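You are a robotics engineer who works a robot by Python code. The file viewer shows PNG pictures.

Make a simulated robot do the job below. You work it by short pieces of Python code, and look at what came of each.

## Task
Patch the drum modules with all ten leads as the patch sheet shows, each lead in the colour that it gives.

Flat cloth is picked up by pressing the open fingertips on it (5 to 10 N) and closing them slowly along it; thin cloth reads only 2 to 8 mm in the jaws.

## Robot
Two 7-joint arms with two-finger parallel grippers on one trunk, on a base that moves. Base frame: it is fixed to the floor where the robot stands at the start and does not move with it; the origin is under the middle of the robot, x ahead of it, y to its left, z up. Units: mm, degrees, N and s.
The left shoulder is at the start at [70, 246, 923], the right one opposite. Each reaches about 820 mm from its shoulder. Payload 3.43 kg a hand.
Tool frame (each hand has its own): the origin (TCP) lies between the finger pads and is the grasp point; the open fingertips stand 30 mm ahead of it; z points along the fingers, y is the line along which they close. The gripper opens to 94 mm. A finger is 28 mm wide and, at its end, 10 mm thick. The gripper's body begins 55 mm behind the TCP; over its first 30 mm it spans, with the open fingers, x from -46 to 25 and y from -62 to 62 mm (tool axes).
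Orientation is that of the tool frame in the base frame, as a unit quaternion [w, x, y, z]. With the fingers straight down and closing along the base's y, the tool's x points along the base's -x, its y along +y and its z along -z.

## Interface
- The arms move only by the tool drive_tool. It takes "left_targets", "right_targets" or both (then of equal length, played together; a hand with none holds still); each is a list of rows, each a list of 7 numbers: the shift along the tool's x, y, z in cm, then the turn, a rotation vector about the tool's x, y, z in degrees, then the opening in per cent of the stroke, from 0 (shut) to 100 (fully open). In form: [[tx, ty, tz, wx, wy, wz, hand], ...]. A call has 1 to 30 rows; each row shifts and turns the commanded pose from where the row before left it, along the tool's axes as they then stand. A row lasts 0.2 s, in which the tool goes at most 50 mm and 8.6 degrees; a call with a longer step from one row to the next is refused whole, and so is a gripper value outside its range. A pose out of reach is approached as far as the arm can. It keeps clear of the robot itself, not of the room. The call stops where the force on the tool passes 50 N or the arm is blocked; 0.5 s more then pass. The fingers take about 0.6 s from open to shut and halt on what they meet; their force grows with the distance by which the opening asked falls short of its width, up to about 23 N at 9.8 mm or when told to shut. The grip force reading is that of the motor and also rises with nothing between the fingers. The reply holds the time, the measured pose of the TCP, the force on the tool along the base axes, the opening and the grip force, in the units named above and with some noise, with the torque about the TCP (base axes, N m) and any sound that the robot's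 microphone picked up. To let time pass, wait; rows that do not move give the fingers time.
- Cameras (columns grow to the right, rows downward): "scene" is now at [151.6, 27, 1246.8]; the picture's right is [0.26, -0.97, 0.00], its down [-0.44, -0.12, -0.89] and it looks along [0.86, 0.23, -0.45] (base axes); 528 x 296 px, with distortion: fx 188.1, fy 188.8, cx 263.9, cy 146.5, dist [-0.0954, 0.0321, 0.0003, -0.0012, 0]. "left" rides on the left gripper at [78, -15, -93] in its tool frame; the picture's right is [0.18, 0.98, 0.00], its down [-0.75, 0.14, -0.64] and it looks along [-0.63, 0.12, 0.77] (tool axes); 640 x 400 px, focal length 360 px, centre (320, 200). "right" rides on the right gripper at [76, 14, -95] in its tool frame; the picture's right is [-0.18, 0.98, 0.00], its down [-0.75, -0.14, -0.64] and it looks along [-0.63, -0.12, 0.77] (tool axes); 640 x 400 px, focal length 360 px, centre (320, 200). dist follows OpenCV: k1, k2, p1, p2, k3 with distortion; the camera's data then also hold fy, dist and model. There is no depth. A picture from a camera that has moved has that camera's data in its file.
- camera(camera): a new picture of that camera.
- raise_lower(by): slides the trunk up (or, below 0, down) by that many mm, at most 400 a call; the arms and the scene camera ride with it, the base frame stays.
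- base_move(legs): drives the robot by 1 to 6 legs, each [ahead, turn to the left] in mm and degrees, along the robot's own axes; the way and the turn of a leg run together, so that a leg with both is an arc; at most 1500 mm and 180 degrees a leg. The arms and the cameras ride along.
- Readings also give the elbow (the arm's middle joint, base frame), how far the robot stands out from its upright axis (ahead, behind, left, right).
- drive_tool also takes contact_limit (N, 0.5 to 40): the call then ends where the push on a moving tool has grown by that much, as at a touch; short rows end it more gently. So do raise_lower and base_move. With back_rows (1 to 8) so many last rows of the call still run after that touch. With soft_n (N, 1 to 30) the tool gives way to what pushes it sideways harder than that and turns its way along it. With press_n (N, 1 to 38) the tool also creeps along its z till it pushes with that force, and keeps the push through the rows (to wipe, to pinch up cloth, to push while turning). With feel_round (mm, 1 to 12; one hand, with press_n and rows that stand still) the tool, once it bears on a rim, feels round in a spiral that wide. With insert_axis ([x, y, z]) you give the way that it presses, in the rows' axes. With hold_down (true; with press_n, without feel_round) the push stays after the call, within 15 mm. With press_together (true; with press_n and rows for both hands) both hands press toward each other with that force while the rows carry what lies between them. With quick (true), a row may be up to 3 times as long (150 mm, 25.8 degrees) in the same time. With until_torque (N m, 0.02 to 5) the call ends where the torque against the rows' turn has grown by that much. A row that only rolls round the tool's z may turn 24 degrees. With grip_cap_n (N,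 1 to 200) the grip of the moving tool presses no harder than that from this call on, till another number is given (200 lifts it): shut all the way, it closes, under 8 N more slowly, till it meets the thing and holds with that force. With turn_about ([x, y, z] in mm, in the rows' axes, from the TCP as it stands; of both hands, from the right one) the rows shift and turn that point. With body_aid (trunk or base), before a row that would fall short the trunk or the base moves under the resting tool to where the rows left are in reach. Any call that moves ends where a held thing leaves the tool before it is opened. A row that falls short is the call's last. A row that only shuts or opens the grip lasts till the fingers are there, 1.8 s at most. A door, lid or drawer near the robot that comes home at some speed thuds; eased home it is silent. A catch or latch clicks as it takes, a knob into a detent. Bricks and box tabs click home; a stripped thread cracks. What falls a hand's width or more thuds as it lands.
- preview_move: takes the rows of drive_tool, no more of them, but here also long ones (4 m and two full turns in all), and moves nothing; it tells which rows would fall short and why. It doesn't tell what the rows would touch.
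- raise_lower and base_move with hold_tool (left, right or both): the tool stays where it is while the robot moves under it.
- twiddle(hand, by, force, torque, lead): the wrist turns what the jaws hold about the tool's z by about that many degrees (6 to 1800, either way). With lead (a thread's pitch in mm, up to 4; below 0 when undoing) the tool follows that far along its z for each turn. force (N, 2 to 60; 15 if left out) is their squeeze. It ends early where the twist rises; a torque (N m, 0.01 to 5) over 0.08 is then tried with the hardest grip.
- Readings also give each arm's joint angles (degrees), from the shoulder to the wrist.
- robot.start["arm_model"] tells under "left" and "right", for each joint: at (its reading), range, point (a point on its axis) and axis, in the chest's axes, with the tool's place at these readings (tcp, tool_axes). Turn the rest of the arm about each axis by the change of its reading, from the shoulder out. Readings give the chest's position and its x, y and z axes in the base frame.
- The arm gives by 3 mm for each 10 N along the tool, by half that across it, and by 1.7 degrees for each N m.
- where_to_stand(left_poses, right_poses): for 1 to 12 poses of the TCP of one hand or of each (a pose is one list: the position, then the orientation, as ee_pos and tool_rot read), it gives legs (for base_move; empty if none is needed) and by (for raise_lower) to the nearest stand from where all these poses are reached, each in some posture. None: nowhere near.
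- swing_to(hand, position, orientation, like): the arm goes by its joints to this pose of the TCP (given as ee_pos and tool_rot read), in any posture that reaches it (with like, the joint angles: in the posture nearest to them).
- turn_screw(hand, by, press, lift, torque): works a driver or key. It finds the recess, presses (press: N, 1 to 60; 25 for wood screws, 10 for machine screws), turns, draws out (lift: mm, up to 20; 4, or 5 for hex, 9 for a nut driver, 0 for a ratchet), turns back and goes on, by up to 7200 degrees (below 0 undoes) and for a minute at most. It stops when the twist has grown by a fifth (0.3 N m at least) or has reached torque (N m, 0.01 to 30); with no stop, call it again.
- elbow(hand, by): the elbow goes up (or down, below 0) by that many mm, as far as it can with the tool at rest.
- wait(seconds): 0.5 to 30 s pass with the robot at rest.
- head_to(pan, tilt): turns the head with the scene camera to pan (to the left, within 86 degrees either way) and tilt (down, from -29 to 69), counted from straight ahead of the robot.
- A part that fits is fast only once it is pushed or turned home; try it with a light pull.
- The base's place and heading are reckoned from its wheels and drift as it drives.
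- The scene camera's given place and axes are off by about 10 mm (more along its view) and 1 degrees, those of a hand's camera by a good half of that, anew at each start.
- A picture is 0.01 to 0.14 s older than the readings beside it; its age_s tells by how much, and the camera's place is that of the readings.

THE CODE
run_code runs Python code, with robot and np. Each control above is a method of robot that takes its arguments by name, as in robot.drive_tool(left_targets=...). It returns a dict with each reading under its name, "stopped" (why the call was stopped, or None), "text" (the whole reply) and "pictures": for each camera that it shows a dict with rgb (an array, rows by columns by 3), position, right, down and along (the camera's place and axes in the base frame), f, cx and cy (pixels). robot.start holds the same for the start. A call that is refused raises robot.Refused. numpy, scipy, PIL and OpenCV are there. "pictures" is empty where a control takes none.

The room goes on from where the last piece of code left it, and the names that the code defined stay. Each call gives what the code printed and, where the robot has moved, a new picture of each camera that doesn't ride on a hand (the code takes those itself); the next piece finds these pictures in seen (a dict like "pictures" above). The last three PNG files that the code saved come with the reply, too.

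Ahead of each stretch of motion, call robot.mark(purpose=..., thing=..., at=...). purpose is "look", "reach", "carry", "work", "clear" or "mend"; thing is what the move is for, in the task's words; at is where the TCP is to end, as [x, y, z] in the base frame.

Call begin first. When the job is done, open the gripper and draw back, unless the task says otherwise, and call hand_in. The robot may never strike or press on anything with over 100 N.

Request:
begin()

```text
The code runs in /workdir/runs/start0.
clock: 0.0
left_ee_pos: [479.2, 338.7, 1152.8]
left_tool_rot: [0.0, 0.0, 1.0, 0.0]
left_force: [0.3, -0.5, 0.4]
left_wrist_torque: [0.0, 0.0, 0.01]
left_width: 94.1
left_finger_force: 0.1
left_joint angles: [162.0, 6.2, -7.9, 48.7, 56.2, -147.6, 49.0]
left_elbow: [187.9, 281.6, 1188.9]
right_ee_pos: [348.5, -79.7, 1111.8]
right_tool_rot: [0.0, 0.0, 1.0, 0.0]
right_force: [-0.6, 0.0, -0.5]
right_wrist_torque: [0.01, 0.01, -0.02]
right_width: 94.0
right_finger_force: 0.0
right_joint angles: [156.4, 25.1, 73.1, 85.5, 94.9, 139.5, -172.3]
right_elbow: [187.3, -344.5, 1172.4]
trunk travel left (down, up): [-503.0, 337.0]
robot x, y, heading: [-1.1, 0.5, -0.2]
stands out: [539.0, 272.0, 401.0, 418.0]
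chest position: [0.5, 0.1, 921.8]
chest axes: [[1.0, 0.0, -0.0001], [0.0, 1.0, 0.0], [0.0001, 0.0, 1.0]]
head pan, tilt: [14.9, 27.0]
at 0 s; pictures: scene
```

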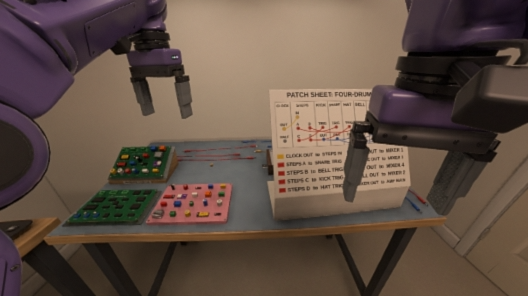

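```python
from PIL import Image
import json
print(robot.start.keys())
print(json.dumps(robot.start['arm_model'],default=str))
def save(p,name,scale=1):
    im=Image.fromarray(p['rgb'])
    if scale!=1: im=im.resize((int(im.width*scale),int(im.height*scale)),Image.LANCZOS)
    im.save(name)
P={}
for c in ['scene','left','right']:
    r=robot.camera(camera=c)
    p=r['pictures'][c]; P[c]=p
    print(c,{k:v for k,v in p.items() if k!='rgb'})
    save(p,c+'.png',3 if c=='scene' else 2)
```

```text
dict_keys(['stopped', 'text', 'clock', 'left_ee_pos', 'left_tool_rot', 'left_force', 'left_wrist_torque', 'left_width', 'left_finger_force', 'left_joint angles', 'left_elbow', 'right_ee_pos', 'right_tool_rot', 'right_force', 'right_wrist_torque', 'right_width', 'right_finger_force', 'right_joint angles', 'right_elbow', 'trunk travel left (down, up)', 'robot x, y, heading', 'stands out', 'chest position', 'chest axes', 'head pan, tilt', 'pictures', 'arm_model'])
{"left": {"at": [162.0, 6.17, -7.93, 48.71, 56.18, -147.58, 48.95], "range": [[-66.0, 170.0], [-23.0, 147.0], [-147.0, 147.0], [2.0, 144.0], [-164.0, 164.0], [-164.0, 164.0], [-172.0, 172.0]], "point": [[69.9, 177.0, 0.1], [69.9, 246.2, 0.1], [96.6, 255.6, 82.2], [186.6, 281.4, 264.4], [272.2, 299.7, 332.8], [478.5, 339.3, 420.0], [478.5, 339.3, 365.0]], "axis": [[0.0, -1.0, 0.0], [-0.9511, 0.0, 0.3088], [-0.3071, -0.1074, -0.9456], [-0.1641, 0.9847, -0.0585], [-0.907, -0.174, -0.3835], [-0.6536, -0.5687, 0.4995], [-0.0007, -0.0004, 1.0]], "slides": [false, false, false, false, false, false, false], "tcp": [478.6, 339.4, 230.0], "tool_axes": [[-1.0, 0.0002, -0.0007], [0.0002, 1.0, 0.0004], [0.0007, 0.0004, -1.0]]}, "right": {"at": [156.42, 25.11, 73.13, 85.51, 94.86, 139.49, -172.28], "range": [[-66.0, 170.0], [-23.0, 147.0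], [-147.0, 147.0], [2.0, 144.0], [-164.0, 164.0], [-164.0, 164.0], [-172.0, 172.0]], "point": [[69.9, -177.1, 0.1], [69.9, -246.3, 0.1], [101.3, -283.2, 72.2], [187.4, -343.5, 248.0], [245.9, -269.1, 306.2], [349.5, -80.2, 379.1], [349.5, -80.2, 324.1]], "axis": [[0.0, -1.0, 0.0], [0.9166, 0.0, -0.3999], [0.3621, -0.4243, 0.83], [-0.8279, 0.2627, 0.4955], [0.4554, 0.8306, 0.3204], [-0.1154, 0.8583, -0.5], [0.0006, 0.0003, -1.0]], "slides": [false, false, false, false, false, false, false], "tcp": [349.6, -80.2, 189.1], "tool_axes": [[-1.0, 0.0008, -0.0006], [0.0008, 1.0, 0.0003], [0.0006, 0.0003, -1.0]]}}
scene {'position': array([ 151.6,   27. , 1246.8]), 'right': array([ 0.2564, -0.9666,  0.    ]), 'down': array([-0.4382, -0.1162, -0.8913]), 'along': array([ 0.8615,  0.2285, -0.4533]), 'f': 188.1, 'cx': 263.9, 'cy': 146.5, 'fy': 188.8, 'dist': array([-0.0954,  0.0321,  0.0003, -0.0012,  0.    ]), 'model': 'radial', 'age_s': 0.087}
left {'position': array([ 401.8,  325.4, 1246.7]), 'right': array([-1.843e-01,  9.828e-01, -9.000e-04]), 'down': array([0.7532, 0.1419, 0.6422]), 'along': array([ 0.6314,  0.1177, -0.7665]), 'f': 359.8, 'cx': 320.0, 'cy': 200.0, 'age_s': 0.096}
right {'position': array([ 275. ,  -65.3, 1207. ]), 'right': array([ 0.185 ,  0.9828, -0.0011]), 'down': array([ 0.7529, -0.141 ,  0.6428]), 'along': array([ 0.6316, -0.1197, -0.766 ]), 'f': 359.8, 'cx': 320.0, 'cy': 200.0, 'age_s': 0.099}
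at 0 s; pictures: scene.png, left.png, right.png
```

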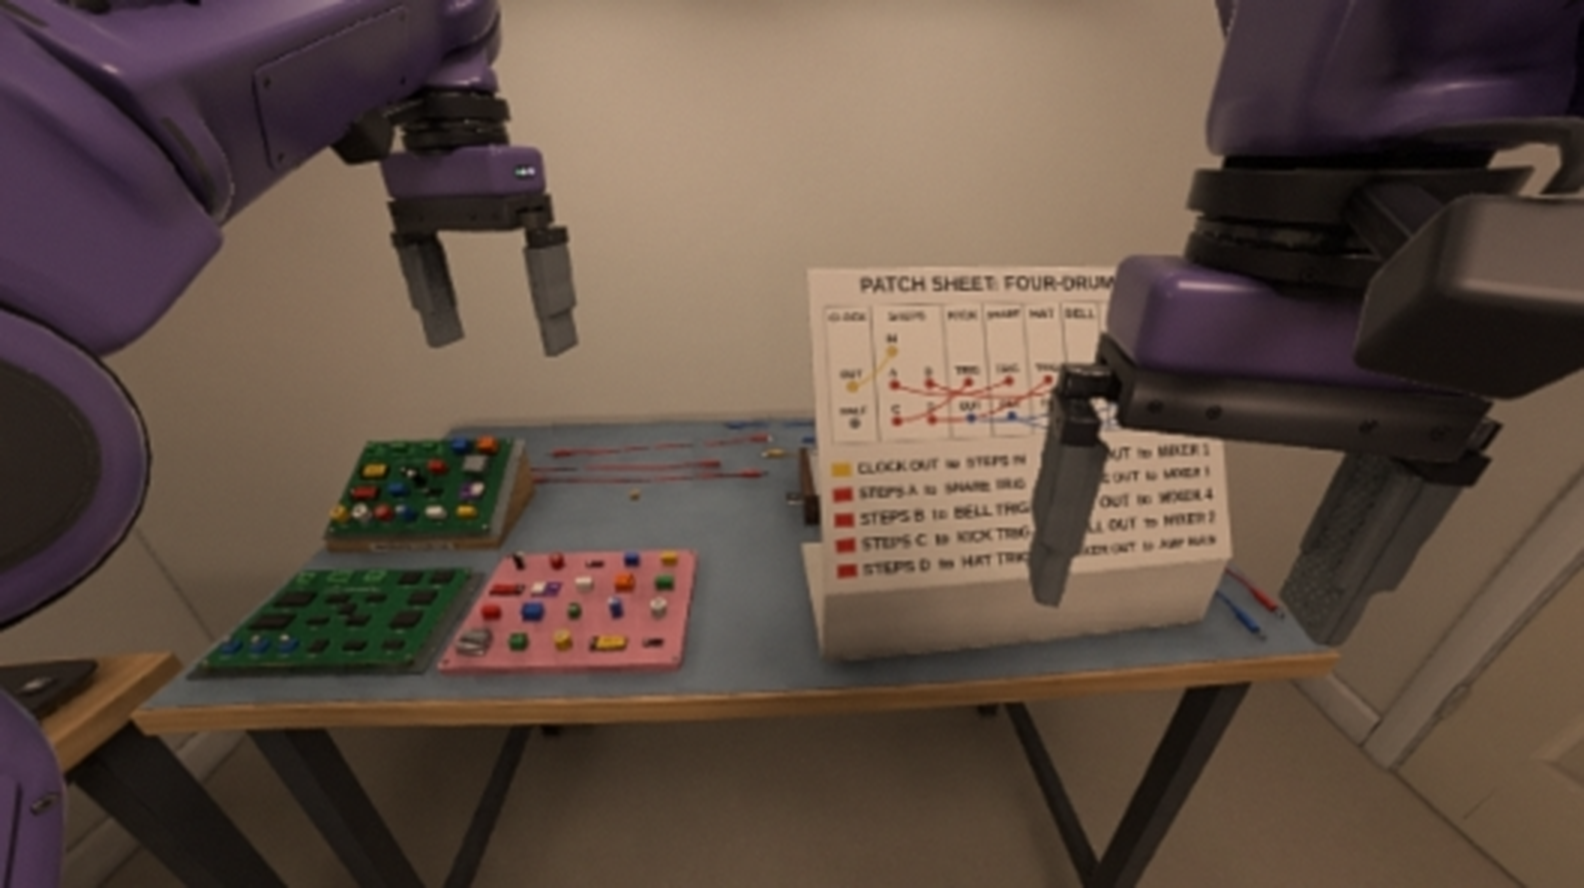

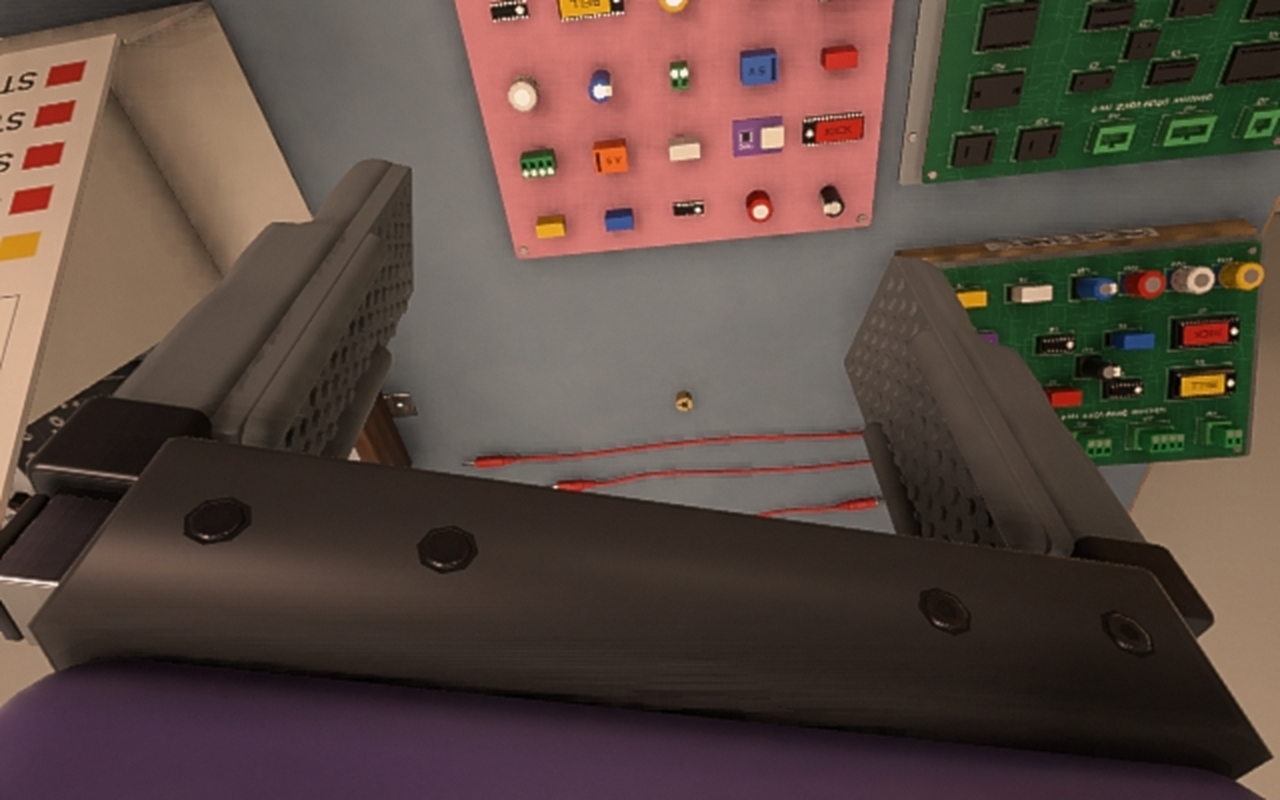

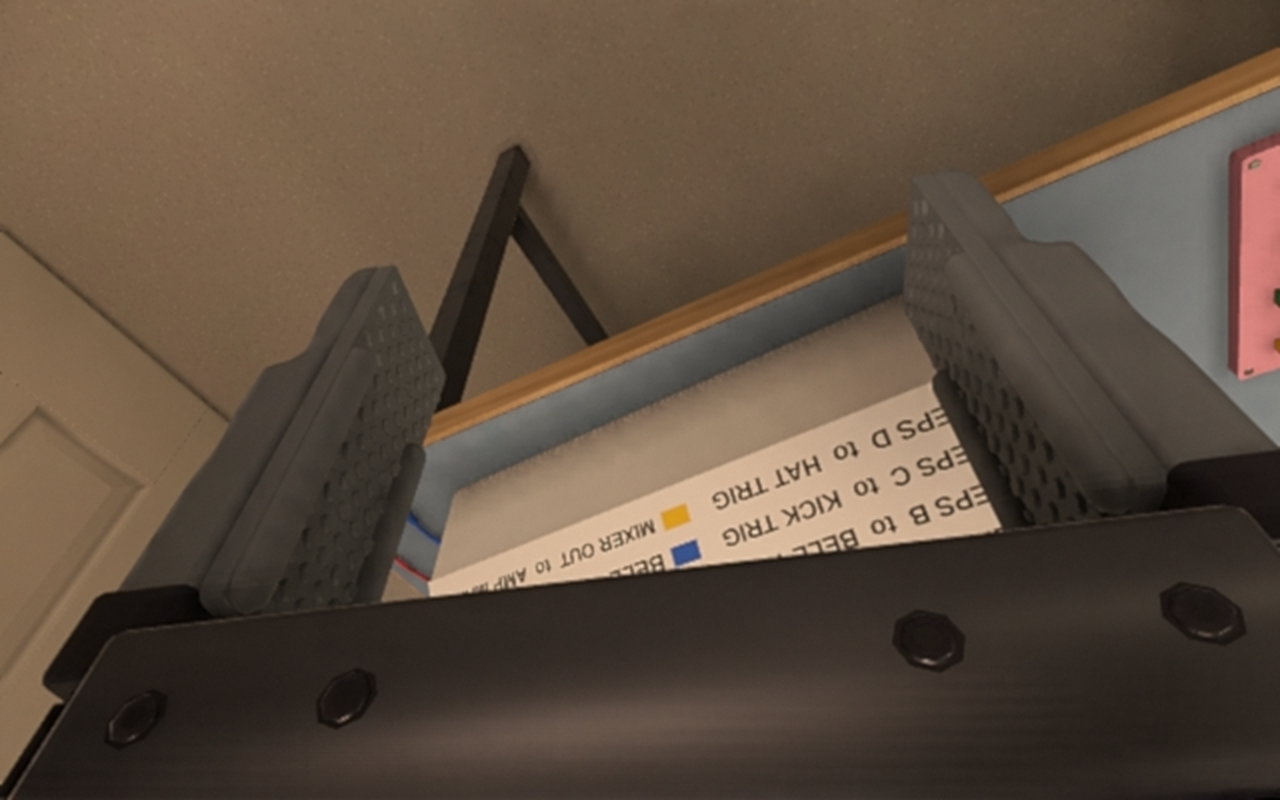

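```python
import cv2
from scipy.spatial.transform import Rotation as Rot
def ray(p,u,v):
    if 'dist' in p:
        K=np.array([[p['f'],0,p['cx']],[0,p['fy'],p['cy']],[0,0,1]])
        x,y=cv2.undistortPointsIter(np.array([[[u,v]]],float),K,np.array(p['dist']),None,None,(3,100,1e-9))[0,0]
    else:
        x=(u-p['cx'])/p['f']; y=(v-p['cy'])/p['f']
    d=p['right']*x+p['down']*y+p['along']
    return np.array(p['position']),d/np.linalg.norm(d)
def proj(p,X):
    X=np.atleast_2d(X)-p['position']
    c=np.stack([X@p['right'],X@p['down'],X@p['along']],1)
    if 'dist' in p:
        K=np.array([[p['f'],0,p['cx']],[0,p['fy'],p['cy']],[0,0,1]])
        return cv2.projectPoints(c,np.zeros(3),np.zeros(3),K,np.array(p['dist']))[0][:,0]
    return np.stack([c[:,0]/c[:,2]*p['f']+p['cx'],c[:,1]/c[:,2]*p['f']+p['cy']],1)
def tri(obs):
    A=np.zeros((3,3));b=np.zeros(3);R=[]
    for p,u,v in obs:
        o,d=ray(p,u,v);M=np.eye(3)-np.outer(d,d);A+=M;b+=M@o;R.append((o,M))
    X=np.linalg.solve(A,b)
    return X,[round(float(np.linalg.norm(M@(X-o))),2) for o,M in R]
def onz(p,u,v,z):
    o,d=ray(p,u,v);return o+d*(z-o[2])/d[2]
np.set_printoptions(precision=1,suppress=True)
S,L,Rr=P['scene'],P['left'],P['right']
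print('pink far right',tri([(S,695/3,551/3),(L,518/2,258/2),(Rr,1238/2,378/2)]))
print('pink near right',tri([(S,680/3,664/3),(Rr,1243/2,152/2)]))
print('brass',tri([(S,634/3,494/3),(L,684/2,402/2)]))
print('red plug',tri([(S,755/3,474/3),(L,490/2,461/2)]))
print('stand base',tri([(S,822/3,658/3),(L,210/2,3/2)]))
print('sheet ll',tri([(S,822/3,596/3),(L,118/2,36/2)]))
print('stand base r',tri([(S,1203/3,620/3),(Rr,455/2,492/2)]))
print('sheet lr',tri([(S,1231/3,557/3),(Rr,430/2,582/2)]))
im=Image.fromarray(S['rgb']).crop((160,80,450,230)).resize((290*5,150*5),Image.BICUBIC);im.save('a.png')
```

```text
pink far right (array([655.6, 286. , 811.4]), [2.11, 3.33, 2.02])
pink near right (array([473.6, 218.3, 834. ]), [0.35, 0.35])
brass (array([762.3, 428. , 804.7]), [0.86, 0.86])
red plug (array([864.2, 276.7, 801.7]), [2.99, 2.99])
stand base (array([536.3, 102.5, 801.2]), [6.12, 6.12])
sheet ll (array([531.5, 102.4, 888.2]), [4.28, 4.28])
stand base r (array([ 637.4, -271.2,  844.3]), [1.89, 1.89])
sheet lr (array([ 648. , -277.4,  915.7]), [2.4, 2.4])
at 0 s; pictures: a.png
```

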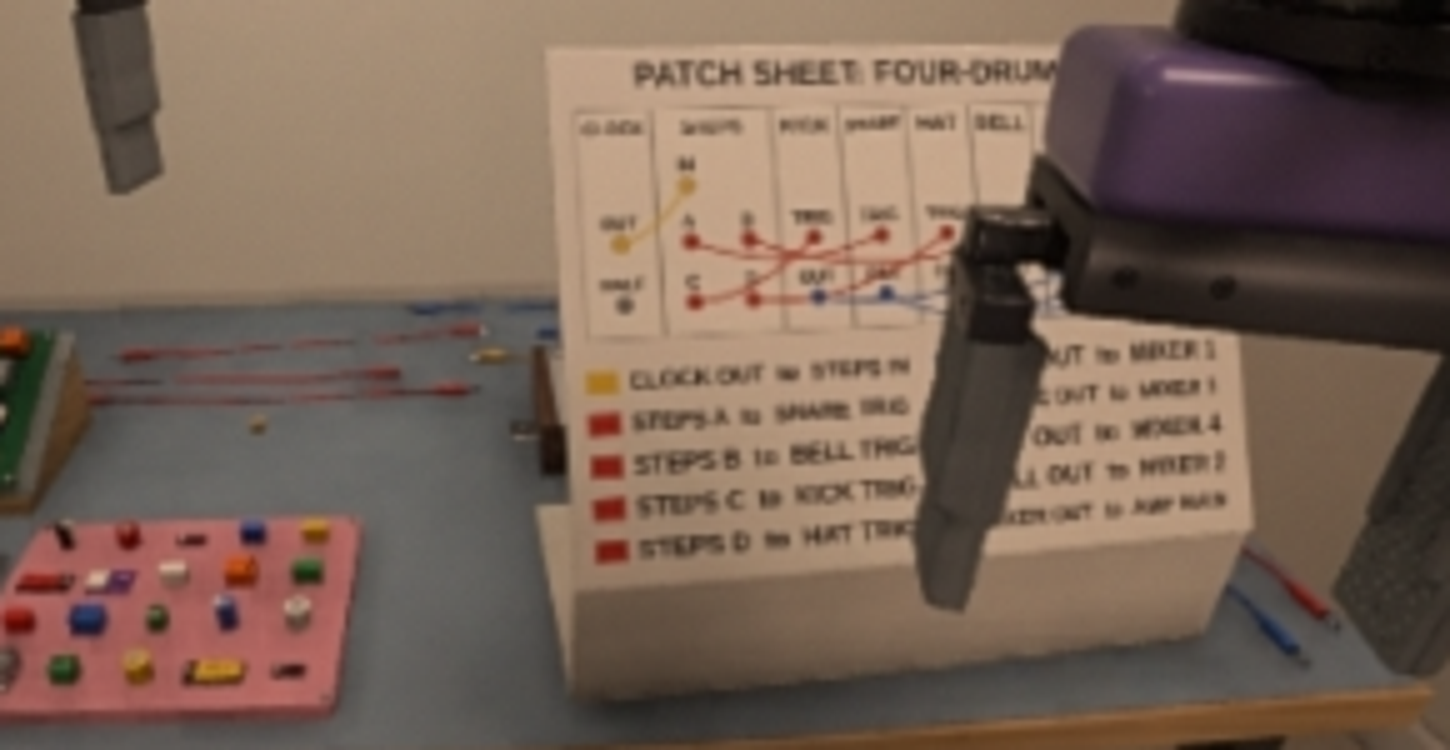

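```python
for n,(u,v) in dict(nl=(135,712),nr=(1336,654),fl=(455,426),fm=(810,419),redplug=(755,474),red2=(710,464),red3=(760,438),red3b=(560,453),yel=(775,454),blue=(735,426),blueR=(1250,622),redR=(1268,602),case=(805,525),standL=(822,658),standLb=(803,545),standR=(1203,620),side_tab=(175,657)).items():
    print(n,onz(S,u/3,v/3,808))
for n,(u,v) in dict(leg=(1100,880),leg2=(990,715),leg3=(550,735),wall=(1375,760),wall2=(1250,660),wall3=(200,790)).items():
    print(n,onz(S,u/3,v/3,0))
```

```text
nl [304.8 686.2 808. ]
nr [ 662.  -416.1  808. ]
fl [878.8 866.9 808. ]
fm [1074.7  236.8  808. ]
redplug [858.8 272.8 808. ]
red2 [870.  351.4 808. ]
red3 [977.  302.5 808. ]
red3b [839.3 607.6 808. ]
yel [928.2 261.2 808. ]
blue [1011.   360.6  808. ]
blueR [ 691.4 -347.7  808. ]
redR [ 731.3 -382.9  808. ]
case [749.4 167.3 808. ]
standL [536.8  98.3 808. ]
standLb [707.2 159.6 808. ]
standR [ 682.9 -296.6  808. ]
side_tab [355.6 729.  808. ]
leg [ 827.2 -426.4    0. ]
leg2 [1167.6 -224.     0. ]
leg3 [830.7 819.5   0. ]
wall [ 1253.3 -1126.1     0. ]
wall2 [1517.9 -970.1    0. ]
wall3 [ 490.8 1502.5    0. ]
at 0 s; pictures: none, as the robot has not moved
```

```python
th=np.radians(17.6);U=np.array([np.cos(th),np.sin(th),0]);V=np.array([-np.sin(th),np.cos(th),0])
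def uv(X): return np.array([X@U,X@V,X[2]])
for n,(u,v,z) in dict(bf=(210,3,808),br=(310,220,808),t1=(118,36,888),t2=(215,270,888),case=(400,404,810),case2=(150,350,860),case3=(20,470,860)).items():
    print(n,uv(onz(L,u/2,v/2,z)))
for u in [540,560,600,640]:
    for px in [(808,268),(1115,265)]:
        o,d=ray(S,px[0]/3,px[1]/3);t=(u-o@U)/(d@U);print(u,uv(o+t*d))
im=Image.fromarray(L['rgb']).crop((0,0,240,300)).resize((240*4,300*4),Image.BICUBIC).rotate(180);im.save('a.png')
a=np.clip((S['rgb']/255.)**0.6*255,0,255).astype(np.uint8)
Image.fromarray(a).resize((1584,888),Image.BICUBIC).save('b.png')
```

```text
bf [538.2 -54.4 808. ]
br [666.7 -53.1 808. ]
t1 [535.5 -58.6 888. ]
t2 [655.5 -74.9 888. ]
case [825.6 -46.3 810. ]
case2 [ 720.8 -168.3  860. ]
case3 [ 815.  -329.8  860. ]
540 [ 540.   -49.7 1178.6]
540 [ 540.  -268.4 1182.3]
560 [ 560.   -51.3 1175. ]
560 [ 560.  -281.2 1179. ]
600 [ 600.   -54.3 1168. ]
600 [ 600.  -306.9 1172.4]
640 [ 640.   -57.4 1161. ]
640 [ 640.  -332.5 1165.7]
at 0 s; pictures: a.png, b.png
```

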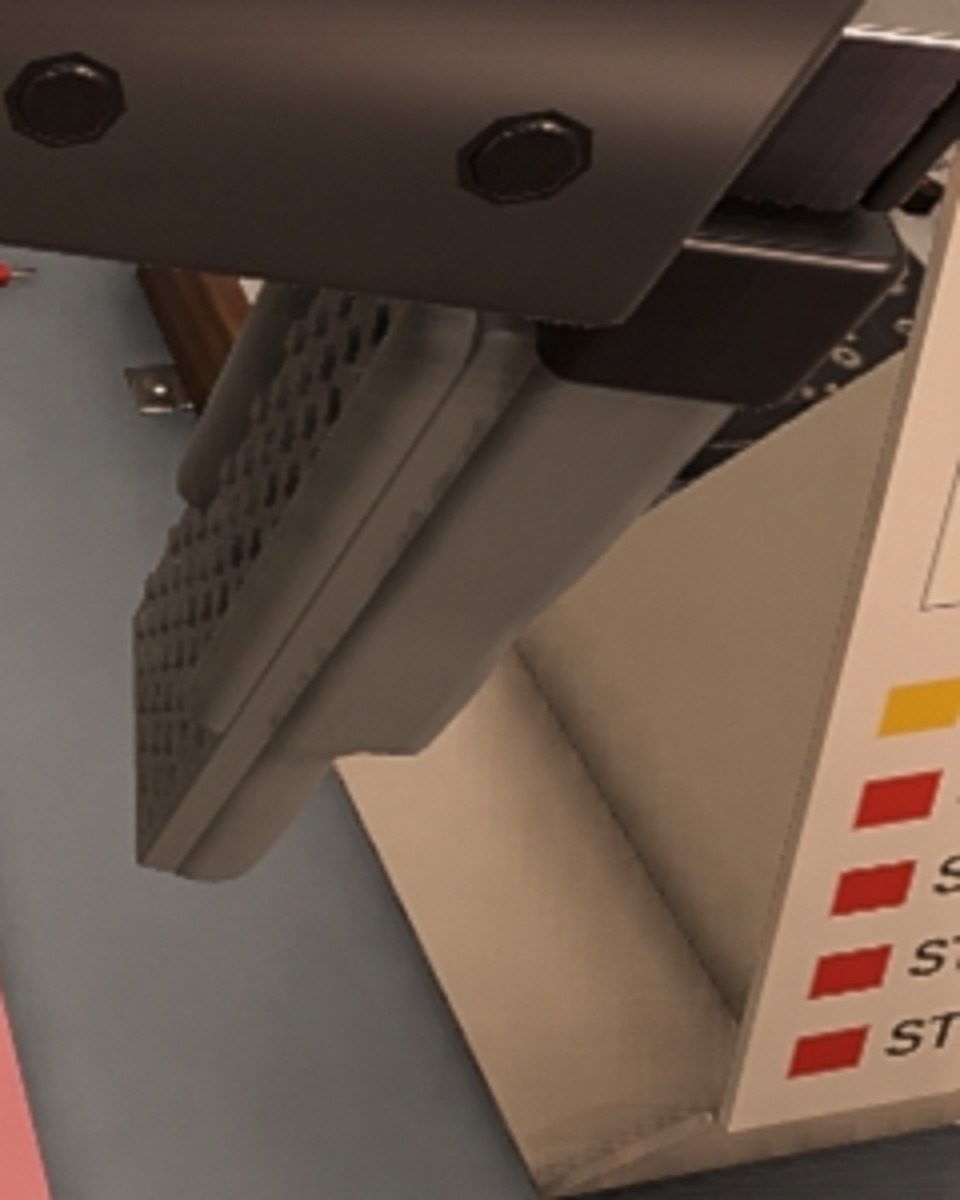

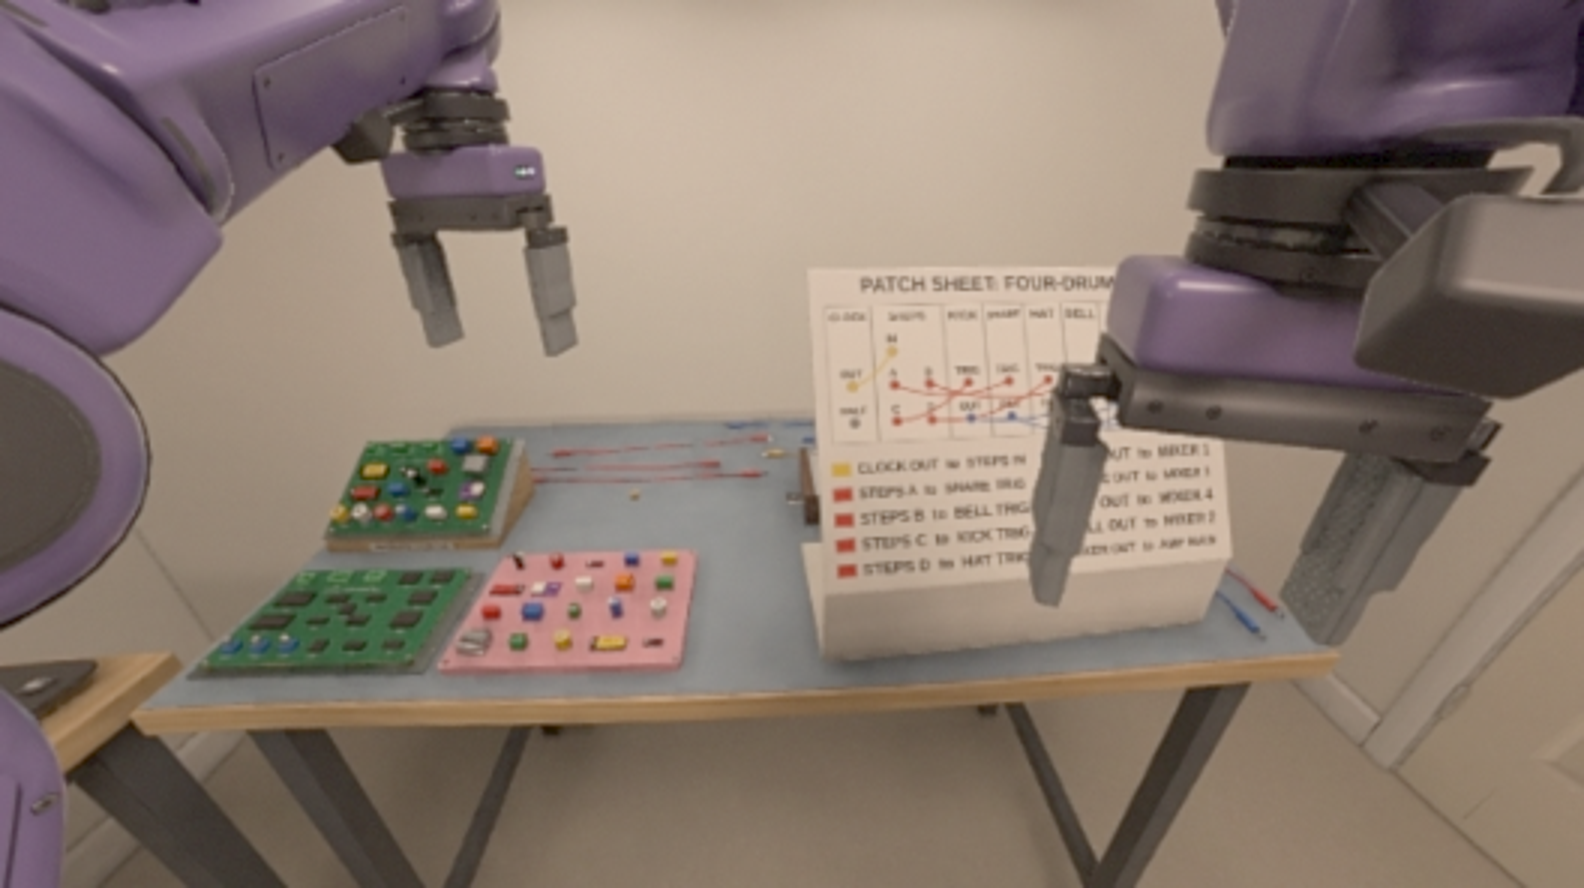

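```python
robot.mark(purpose='look',thing='room round the table')
r=robot.head_to(pan=-20,tilt=12)
print(r['text'])
def cam(c):
    return robot.camera(camera=c)['pictures'][c]
def savebright(p,name,scale=3,g=0.7):
    a=np.clip((p['rgb']/255.)**g*255,0,255).astype(np.uint8)
    Image.fromarray(a).resize((int(a.shape[1]*scale),int(a.shape[0]*scale)),Image.BICUBIC).save(name)
S1=cam('scene');savebright(S1,'a.png')
```

```text
clock: 1.4
left_ee_pos: [479.2, 338.7, 1152.8]
left_tool_rot: [0.0, 0.0, 1.0, 0.0]
left_force: [0.5, -0.3, -0.8]
left_wrist_torque: [0.01, 0.03, -0.03]
left_width: 94.1
left_finger_force: 0.0
left_joint angles: [162.0, 6.2, -7.9, 48.7, 56.2, -147.6, 49.0]
left_elbow: [187.9, 281.6, 1188.9]
right_ee_pos: [348.5, -79.7, 1111.8]
right_tool_rot: [0.0, 0.0, 1.0, 0.0]
right_force: [-0.4, 0.4, 0.8]
right_wrist_torque: [-0.01, -0.02, -0.02]
right_width: 94.0
right_finger_force: 0.0
right_joint angles: [156.4, 25.1, 73.1, 85.5, 94.9, 139.5, -172.3]
right_elbow: [187.3, -344.5, 1172.4]
trunk travel left (down, up): [-503.0, 337.0]
robot x, y, heading: [-1.1, 0.5, -0.2]
stands out: [539.0, 272.0, 401.0, 418.0]
chest position: [0.5, 0.1, 921.8]
chest axes: [[1.0, 0.0, -0.0001], [0.0, 1.0, 0.0], [0.0001, 0.0, 1.0]]
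head pan, tilt: [-20.0, 12.0]
at 1 s; pictures: scene, a.png
```

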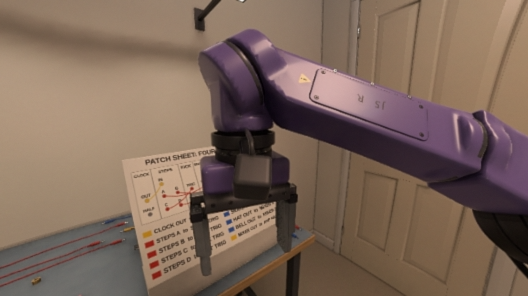

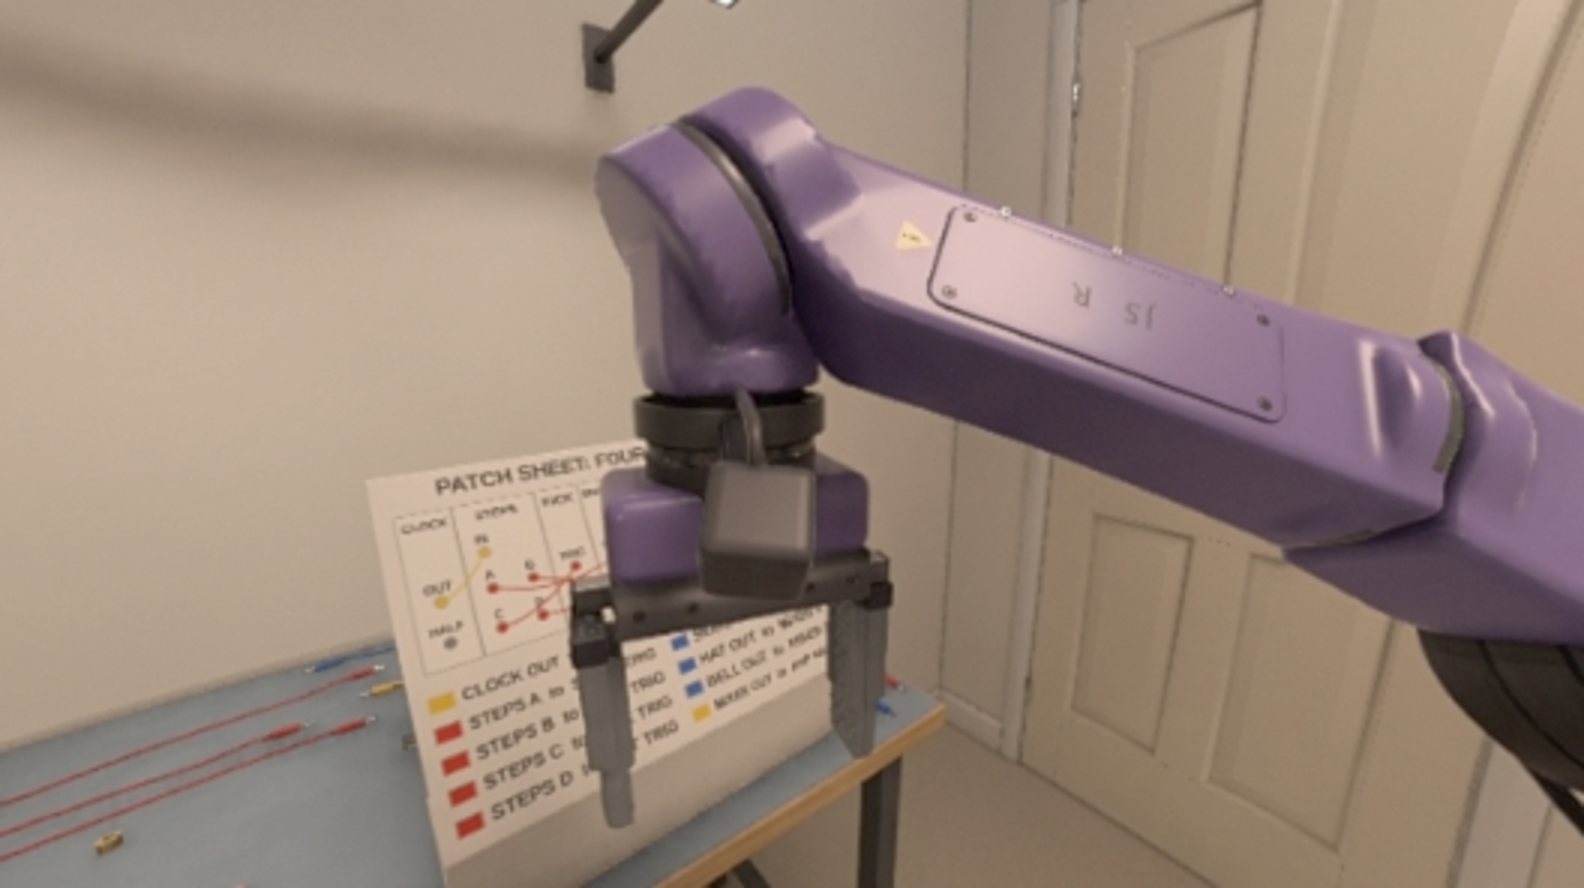

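```python
for n,(u,v) in dict(corner=(935,712),door=(1010,760),door2=(1220,880)).items():
    print(n,uv(onz(S1,u/3,v/3,0)))
def onu(p,u,v,u0):
    o,d=ray(p,u,v);t=(u0-o@U)/(d@U);return uv(o+t*d)
print(onu(S1,600/3,57/3,1130))
o,d=ray(S1,660/3,0);print(uv(o),uv(d)*100)
o,d=ray(S1,722/3,2/3);print(uv(o),uv(d)*100)
print(uv(onz(S1,944/3,706/3,808)))
```

```text
corner [ 1117.3 -1446.1     0. ]
door [  833.4 -1447.5     0. ]
door2 [  303.2 -1495.      0. ]
[1130.  -444.7 1710.3]
[ 133.3  -81.  1274.8] [ 80.6 -38.5  45. ]
[ 133.3  -81.  1274.8] [ 76.3 -46.1  45.3]
[ 493.7 -598.5  808. ]
at 1 s; pictures: none, as the robot has not moved
```

```python
robot.mark(purpose='look',thing='drum modules and patch sheet')
r=robot.raise_lower(by=330)
r=robot.head_to(pan=5,tilt=45)
print(r['text'])
S2=cam('scene');savebright(S2,'a.png')
L2=cam('left');R2=cam('right')
savebright(L2,'b.png',2);savebright(R2,'c.png',2)
```

```text
clock: 7.3
left_ee_pos: [479.4, 339.9, 1481.9]
left_tool_rot: [0.0, 0.0, 1.0, 0.0]
left_force: [-0.8, -0.3, -0.3]
left_wrist_torque: [0.0, 0.01, 0.04]
left_width: 94.1
left_finger_force: 0.1
left_joint angles: [161.9, 6.1, -8.0, 48.3, 56.7, -148.2, 49.4]
left_elbow: [186.7, 281.1, 1514.8]
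right_ee_pos: [349.4, -80.6, 1440.8]
right_tool_rot: [0.0, 0.0, 1.0, 0.0]
right_force: [-0.2, 0.4, 0.0]
right_wrist_torque: [0.01, 0.0, -0.01]
right_width: 94.0
right_finger_force: 0.1
right_joint angles: [156.5, 25.0, 73.0, 85.3, 94.8, 139.7, -172.5]
right_elbow: [187.0, -344.3, 1500.6]
trunk travel left (down, up): [-833.0, 7.0]
robot x, y, heading: [-1.1, 0.5, -0.2]
stands out: [539.0, 272.0, 401.0, 417.0]
chest position: [-0.3, 0.2, 1251.7]
chest axes: [[1.0, 0.0, -0.0001], [0.0, 1.0, 0.0], [0.0001, 0.0, 1.0]]
head pan, tilt: [4.9, 45.0]
at 7 s; pictures: scene, a.png, b.png, c.png
```

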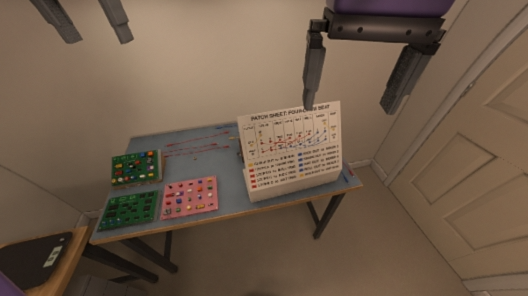

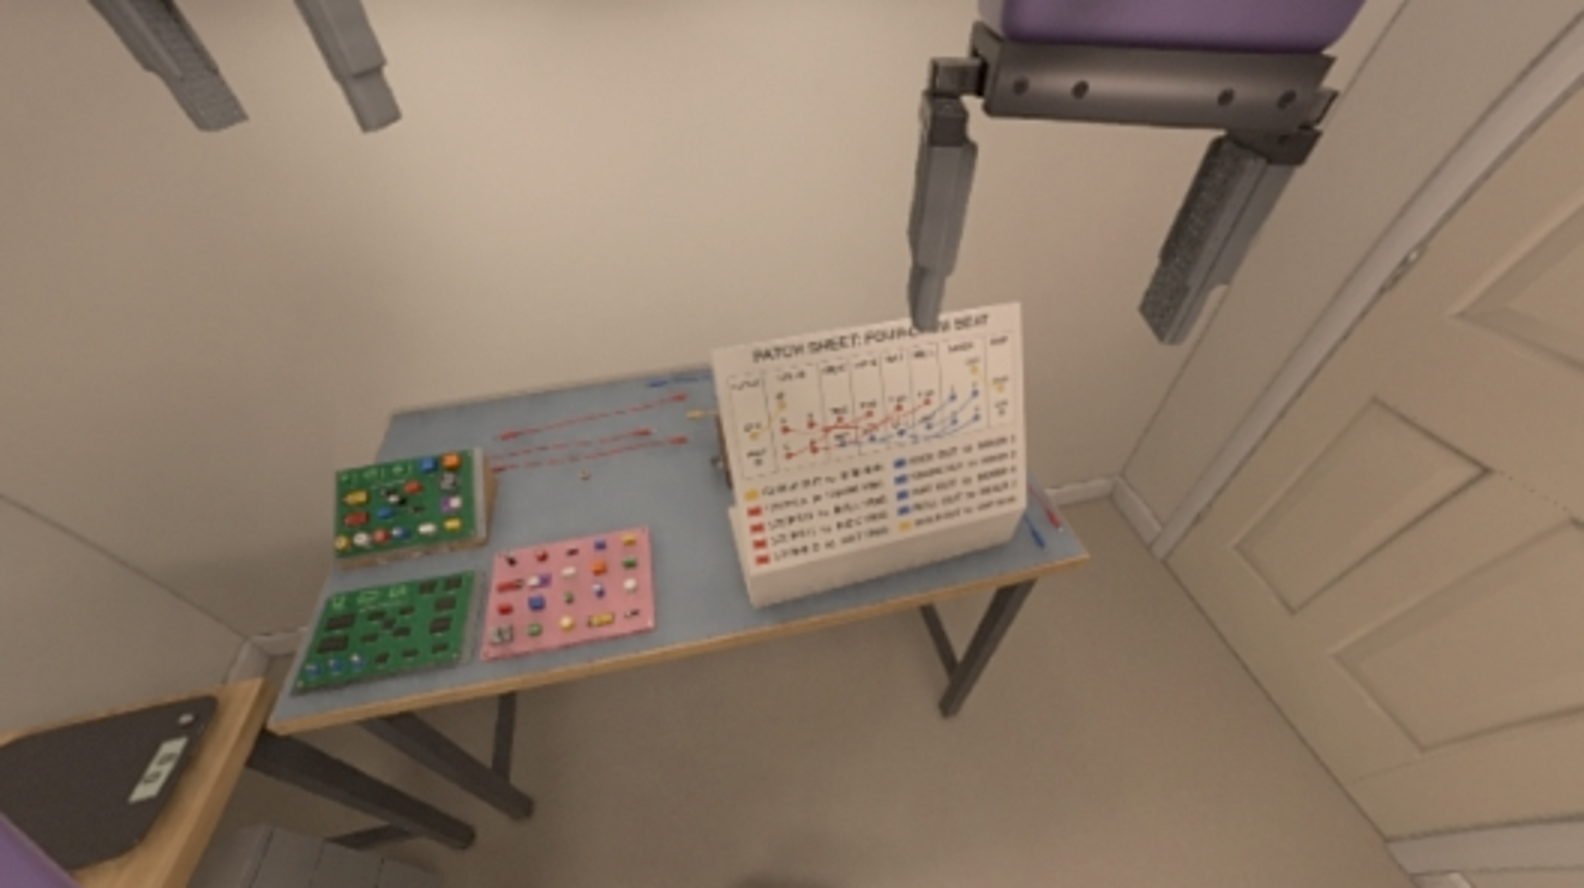

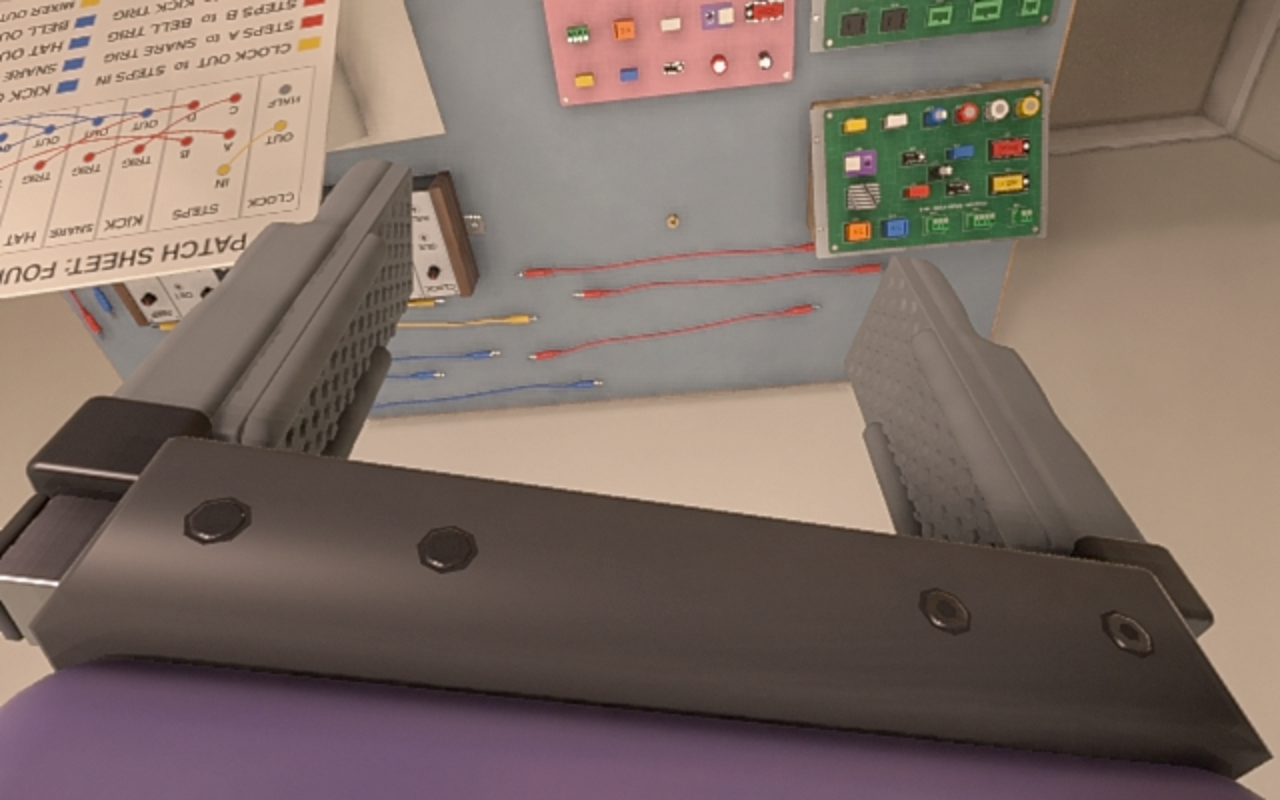

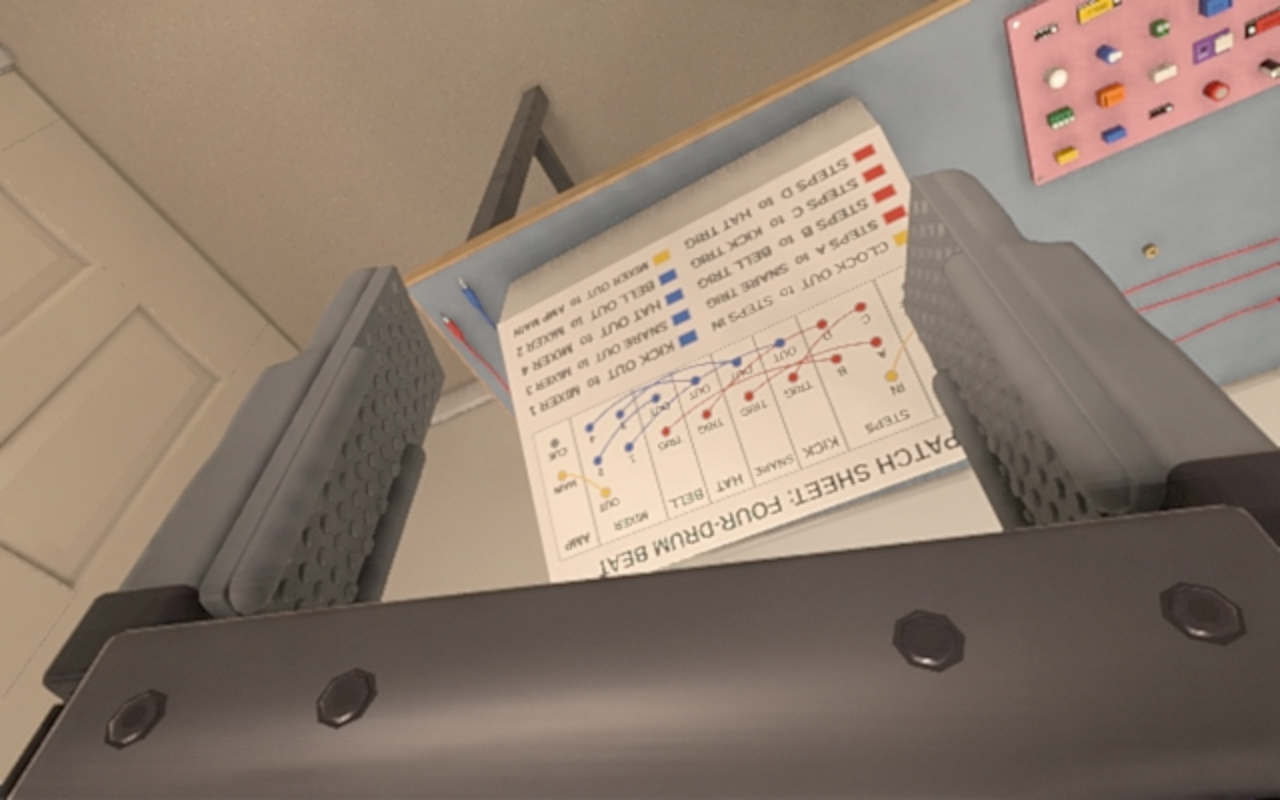

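```python
im=Image.fromarray(R2['rgb']).crop((235,50,480,295)).resize((245*5,245*5),Image.BICUBIC).rotate(180+24,Image.BICUBIC);im.save('a.png')
im=Image.fromarray(L2['rgb']).crop((0,60,320,230)).resize((320*5,170*5),Image.BICUBIC).rotate(180);im.save('b.png')
def T(*o):
    X,e=tri(list(o));return uv(X),e
print('brass',T((S,634/3,494/3),(L,684/2,402/2),(L2,672/2,221/2),(R2,1151/2,251/2),(S2,585/3,474/3),(S1,108/3,843/3)))
print('red plug',T((S,755/3,474/3),(L,490/2,461/2),(L2,535/2,273/2),(S2,680/3,440/3),(S1,348/3,725/3)))
print('sheet top left',T((S,808/3,268/3),(S2,712/3,350/3),(S1,367/3,481/3)))
print('sheet top right',T((S2,1020/3,302/3),(R2,552/2,584/2)))
print('sheet lr',T((S,1231/3,557/3),(Rr,430/2,582/2),(R2,499/2,322/2),(S2,1025/3,511/3)))
print('sheet ll',T((S,822/3,596/3),(L,118/2,36/2),(R2,878/2,125/2),(S2,748/3,574/3)))
print('table nr',T((S,1336/3,654/3),(R2,407/2,281/2),(S2,1087/3,553/3),(S1,944/3,706/3)))
print('bracket',T((L,400/2,404/2),(L2,475/2,222/2),(S,795/3,499/3),(S2,715/3,462/3)))
print('IN',T((S,892/3,351/3),(L2,222/2,170/2),(R2,891/2,376/2),(S1,484/3,552/3)))
for n,(u,v,z) in dict(standbr=(444,133,808),case_nl=(449,171,850),case_fl=(462,295,850),case_fr=(135,325,850),far=(840,383,808),far2=(400,418,808),blue1=(590,384,812),blue2=(430,375,812),blue3=(487,354,812),y1=(520,319,812),y2=(428,302,812),y2r=(168,326,812),rR=(92,323,812),bR=(104,300,812),r1=(535,273,812),r1b=(805,247,812),r2=(592,294,812),r2b=(866,269,812),r3=(545,354,812),r3b=(803,310,812),board=(818,256,900)).items():
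    print(n,uv(onz(L2,u/2,v/2,z)))
for n,(u,v) in dict(legR=(945,716),legL=(525,815),legL2=(465,845),corner=(1115,497),door=(1157,560),door2=(1392,875)).items():
    print(n,uv(onz(S2,u/3,v/3,0)))
```

```text
brass (array([862.4, 178.9, 798.2]), [2.68, 1.53, 0.52, 3.21, 1.38, 3.72])
red plug (array([907.9,   4.4, 800.9]), [4.65, 2.04, 1.99, 1.67, 1.41])
sheet top left (array([ 686.6,  -62.7, 1150.6]), [2.71, 0.2, 2.58])
sheet top right (array([ 609.7, -409.8, 1214.1]), [6.58, 6.58])
sheet lr (array([ 543.2, -471.9,  906.5]), [3.16, 1.95, 1.96, 0.45])
sheet ll (array([539. , -64.3, 888.4]), [2.81, 5.81, 1.08, 4.1])
table nr (array([ 491. , -580.9,  822. ]), [3.86, 4.72, 8.28, 8.08])
bracket (array([835.5, -52.7, 800.8]), [2.14, 3.36, 5.47, 1.42])
IN (array([ 648. , -136.5, 1081.4]), [2.59, 5.14, 1.47, 4.44])
standbr [727.9 -52.2 808. ]
case_nl [753.2 -45.6 850. ]
case_fl [900.6 -74.1 850. ]
case_fr [ 893.2 -478.5  850. ]
far [1124.3  384.1  808. ]
far2 [1112.1 -233.7  808. ]
blue1 [1081.    45.6  812. ]
blue2 [1039.2 -165.6  812. ]
blue3 [1014.4  -80.4  812. ]
y1 [966.  -24.8 812. ]
y2 [ 927.3 -132.6  812. ]
y2r [ 921.4 -472.5  812. ]
rR [ 905.2 -565.8  812. ]
bR [ 875.2 -530.3  812. ]
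r1 [903.4   8.3 812. ]
r1b [908.2 330.9 812. ]
r2 [940.9  71.7 812. ]
r2b [946.8 404.4 812. ]
r3 [1023.8   -4.7  812. ]
r3b [996.3 330.5 812. ]
board [871.2 328.1 900. ]
legR [ 546.  -544.3    0. ]
legL [543.9 528.5   0. ]
legL2 [507.6 662.6   0. ]
corner [ 1100.  -1450.8     0. ]
door [  830.6 -1429.2     0. ]
door2 [  -16.4 -1402.2     0. ]
at 7 s; pictures: a.png, b.png
```

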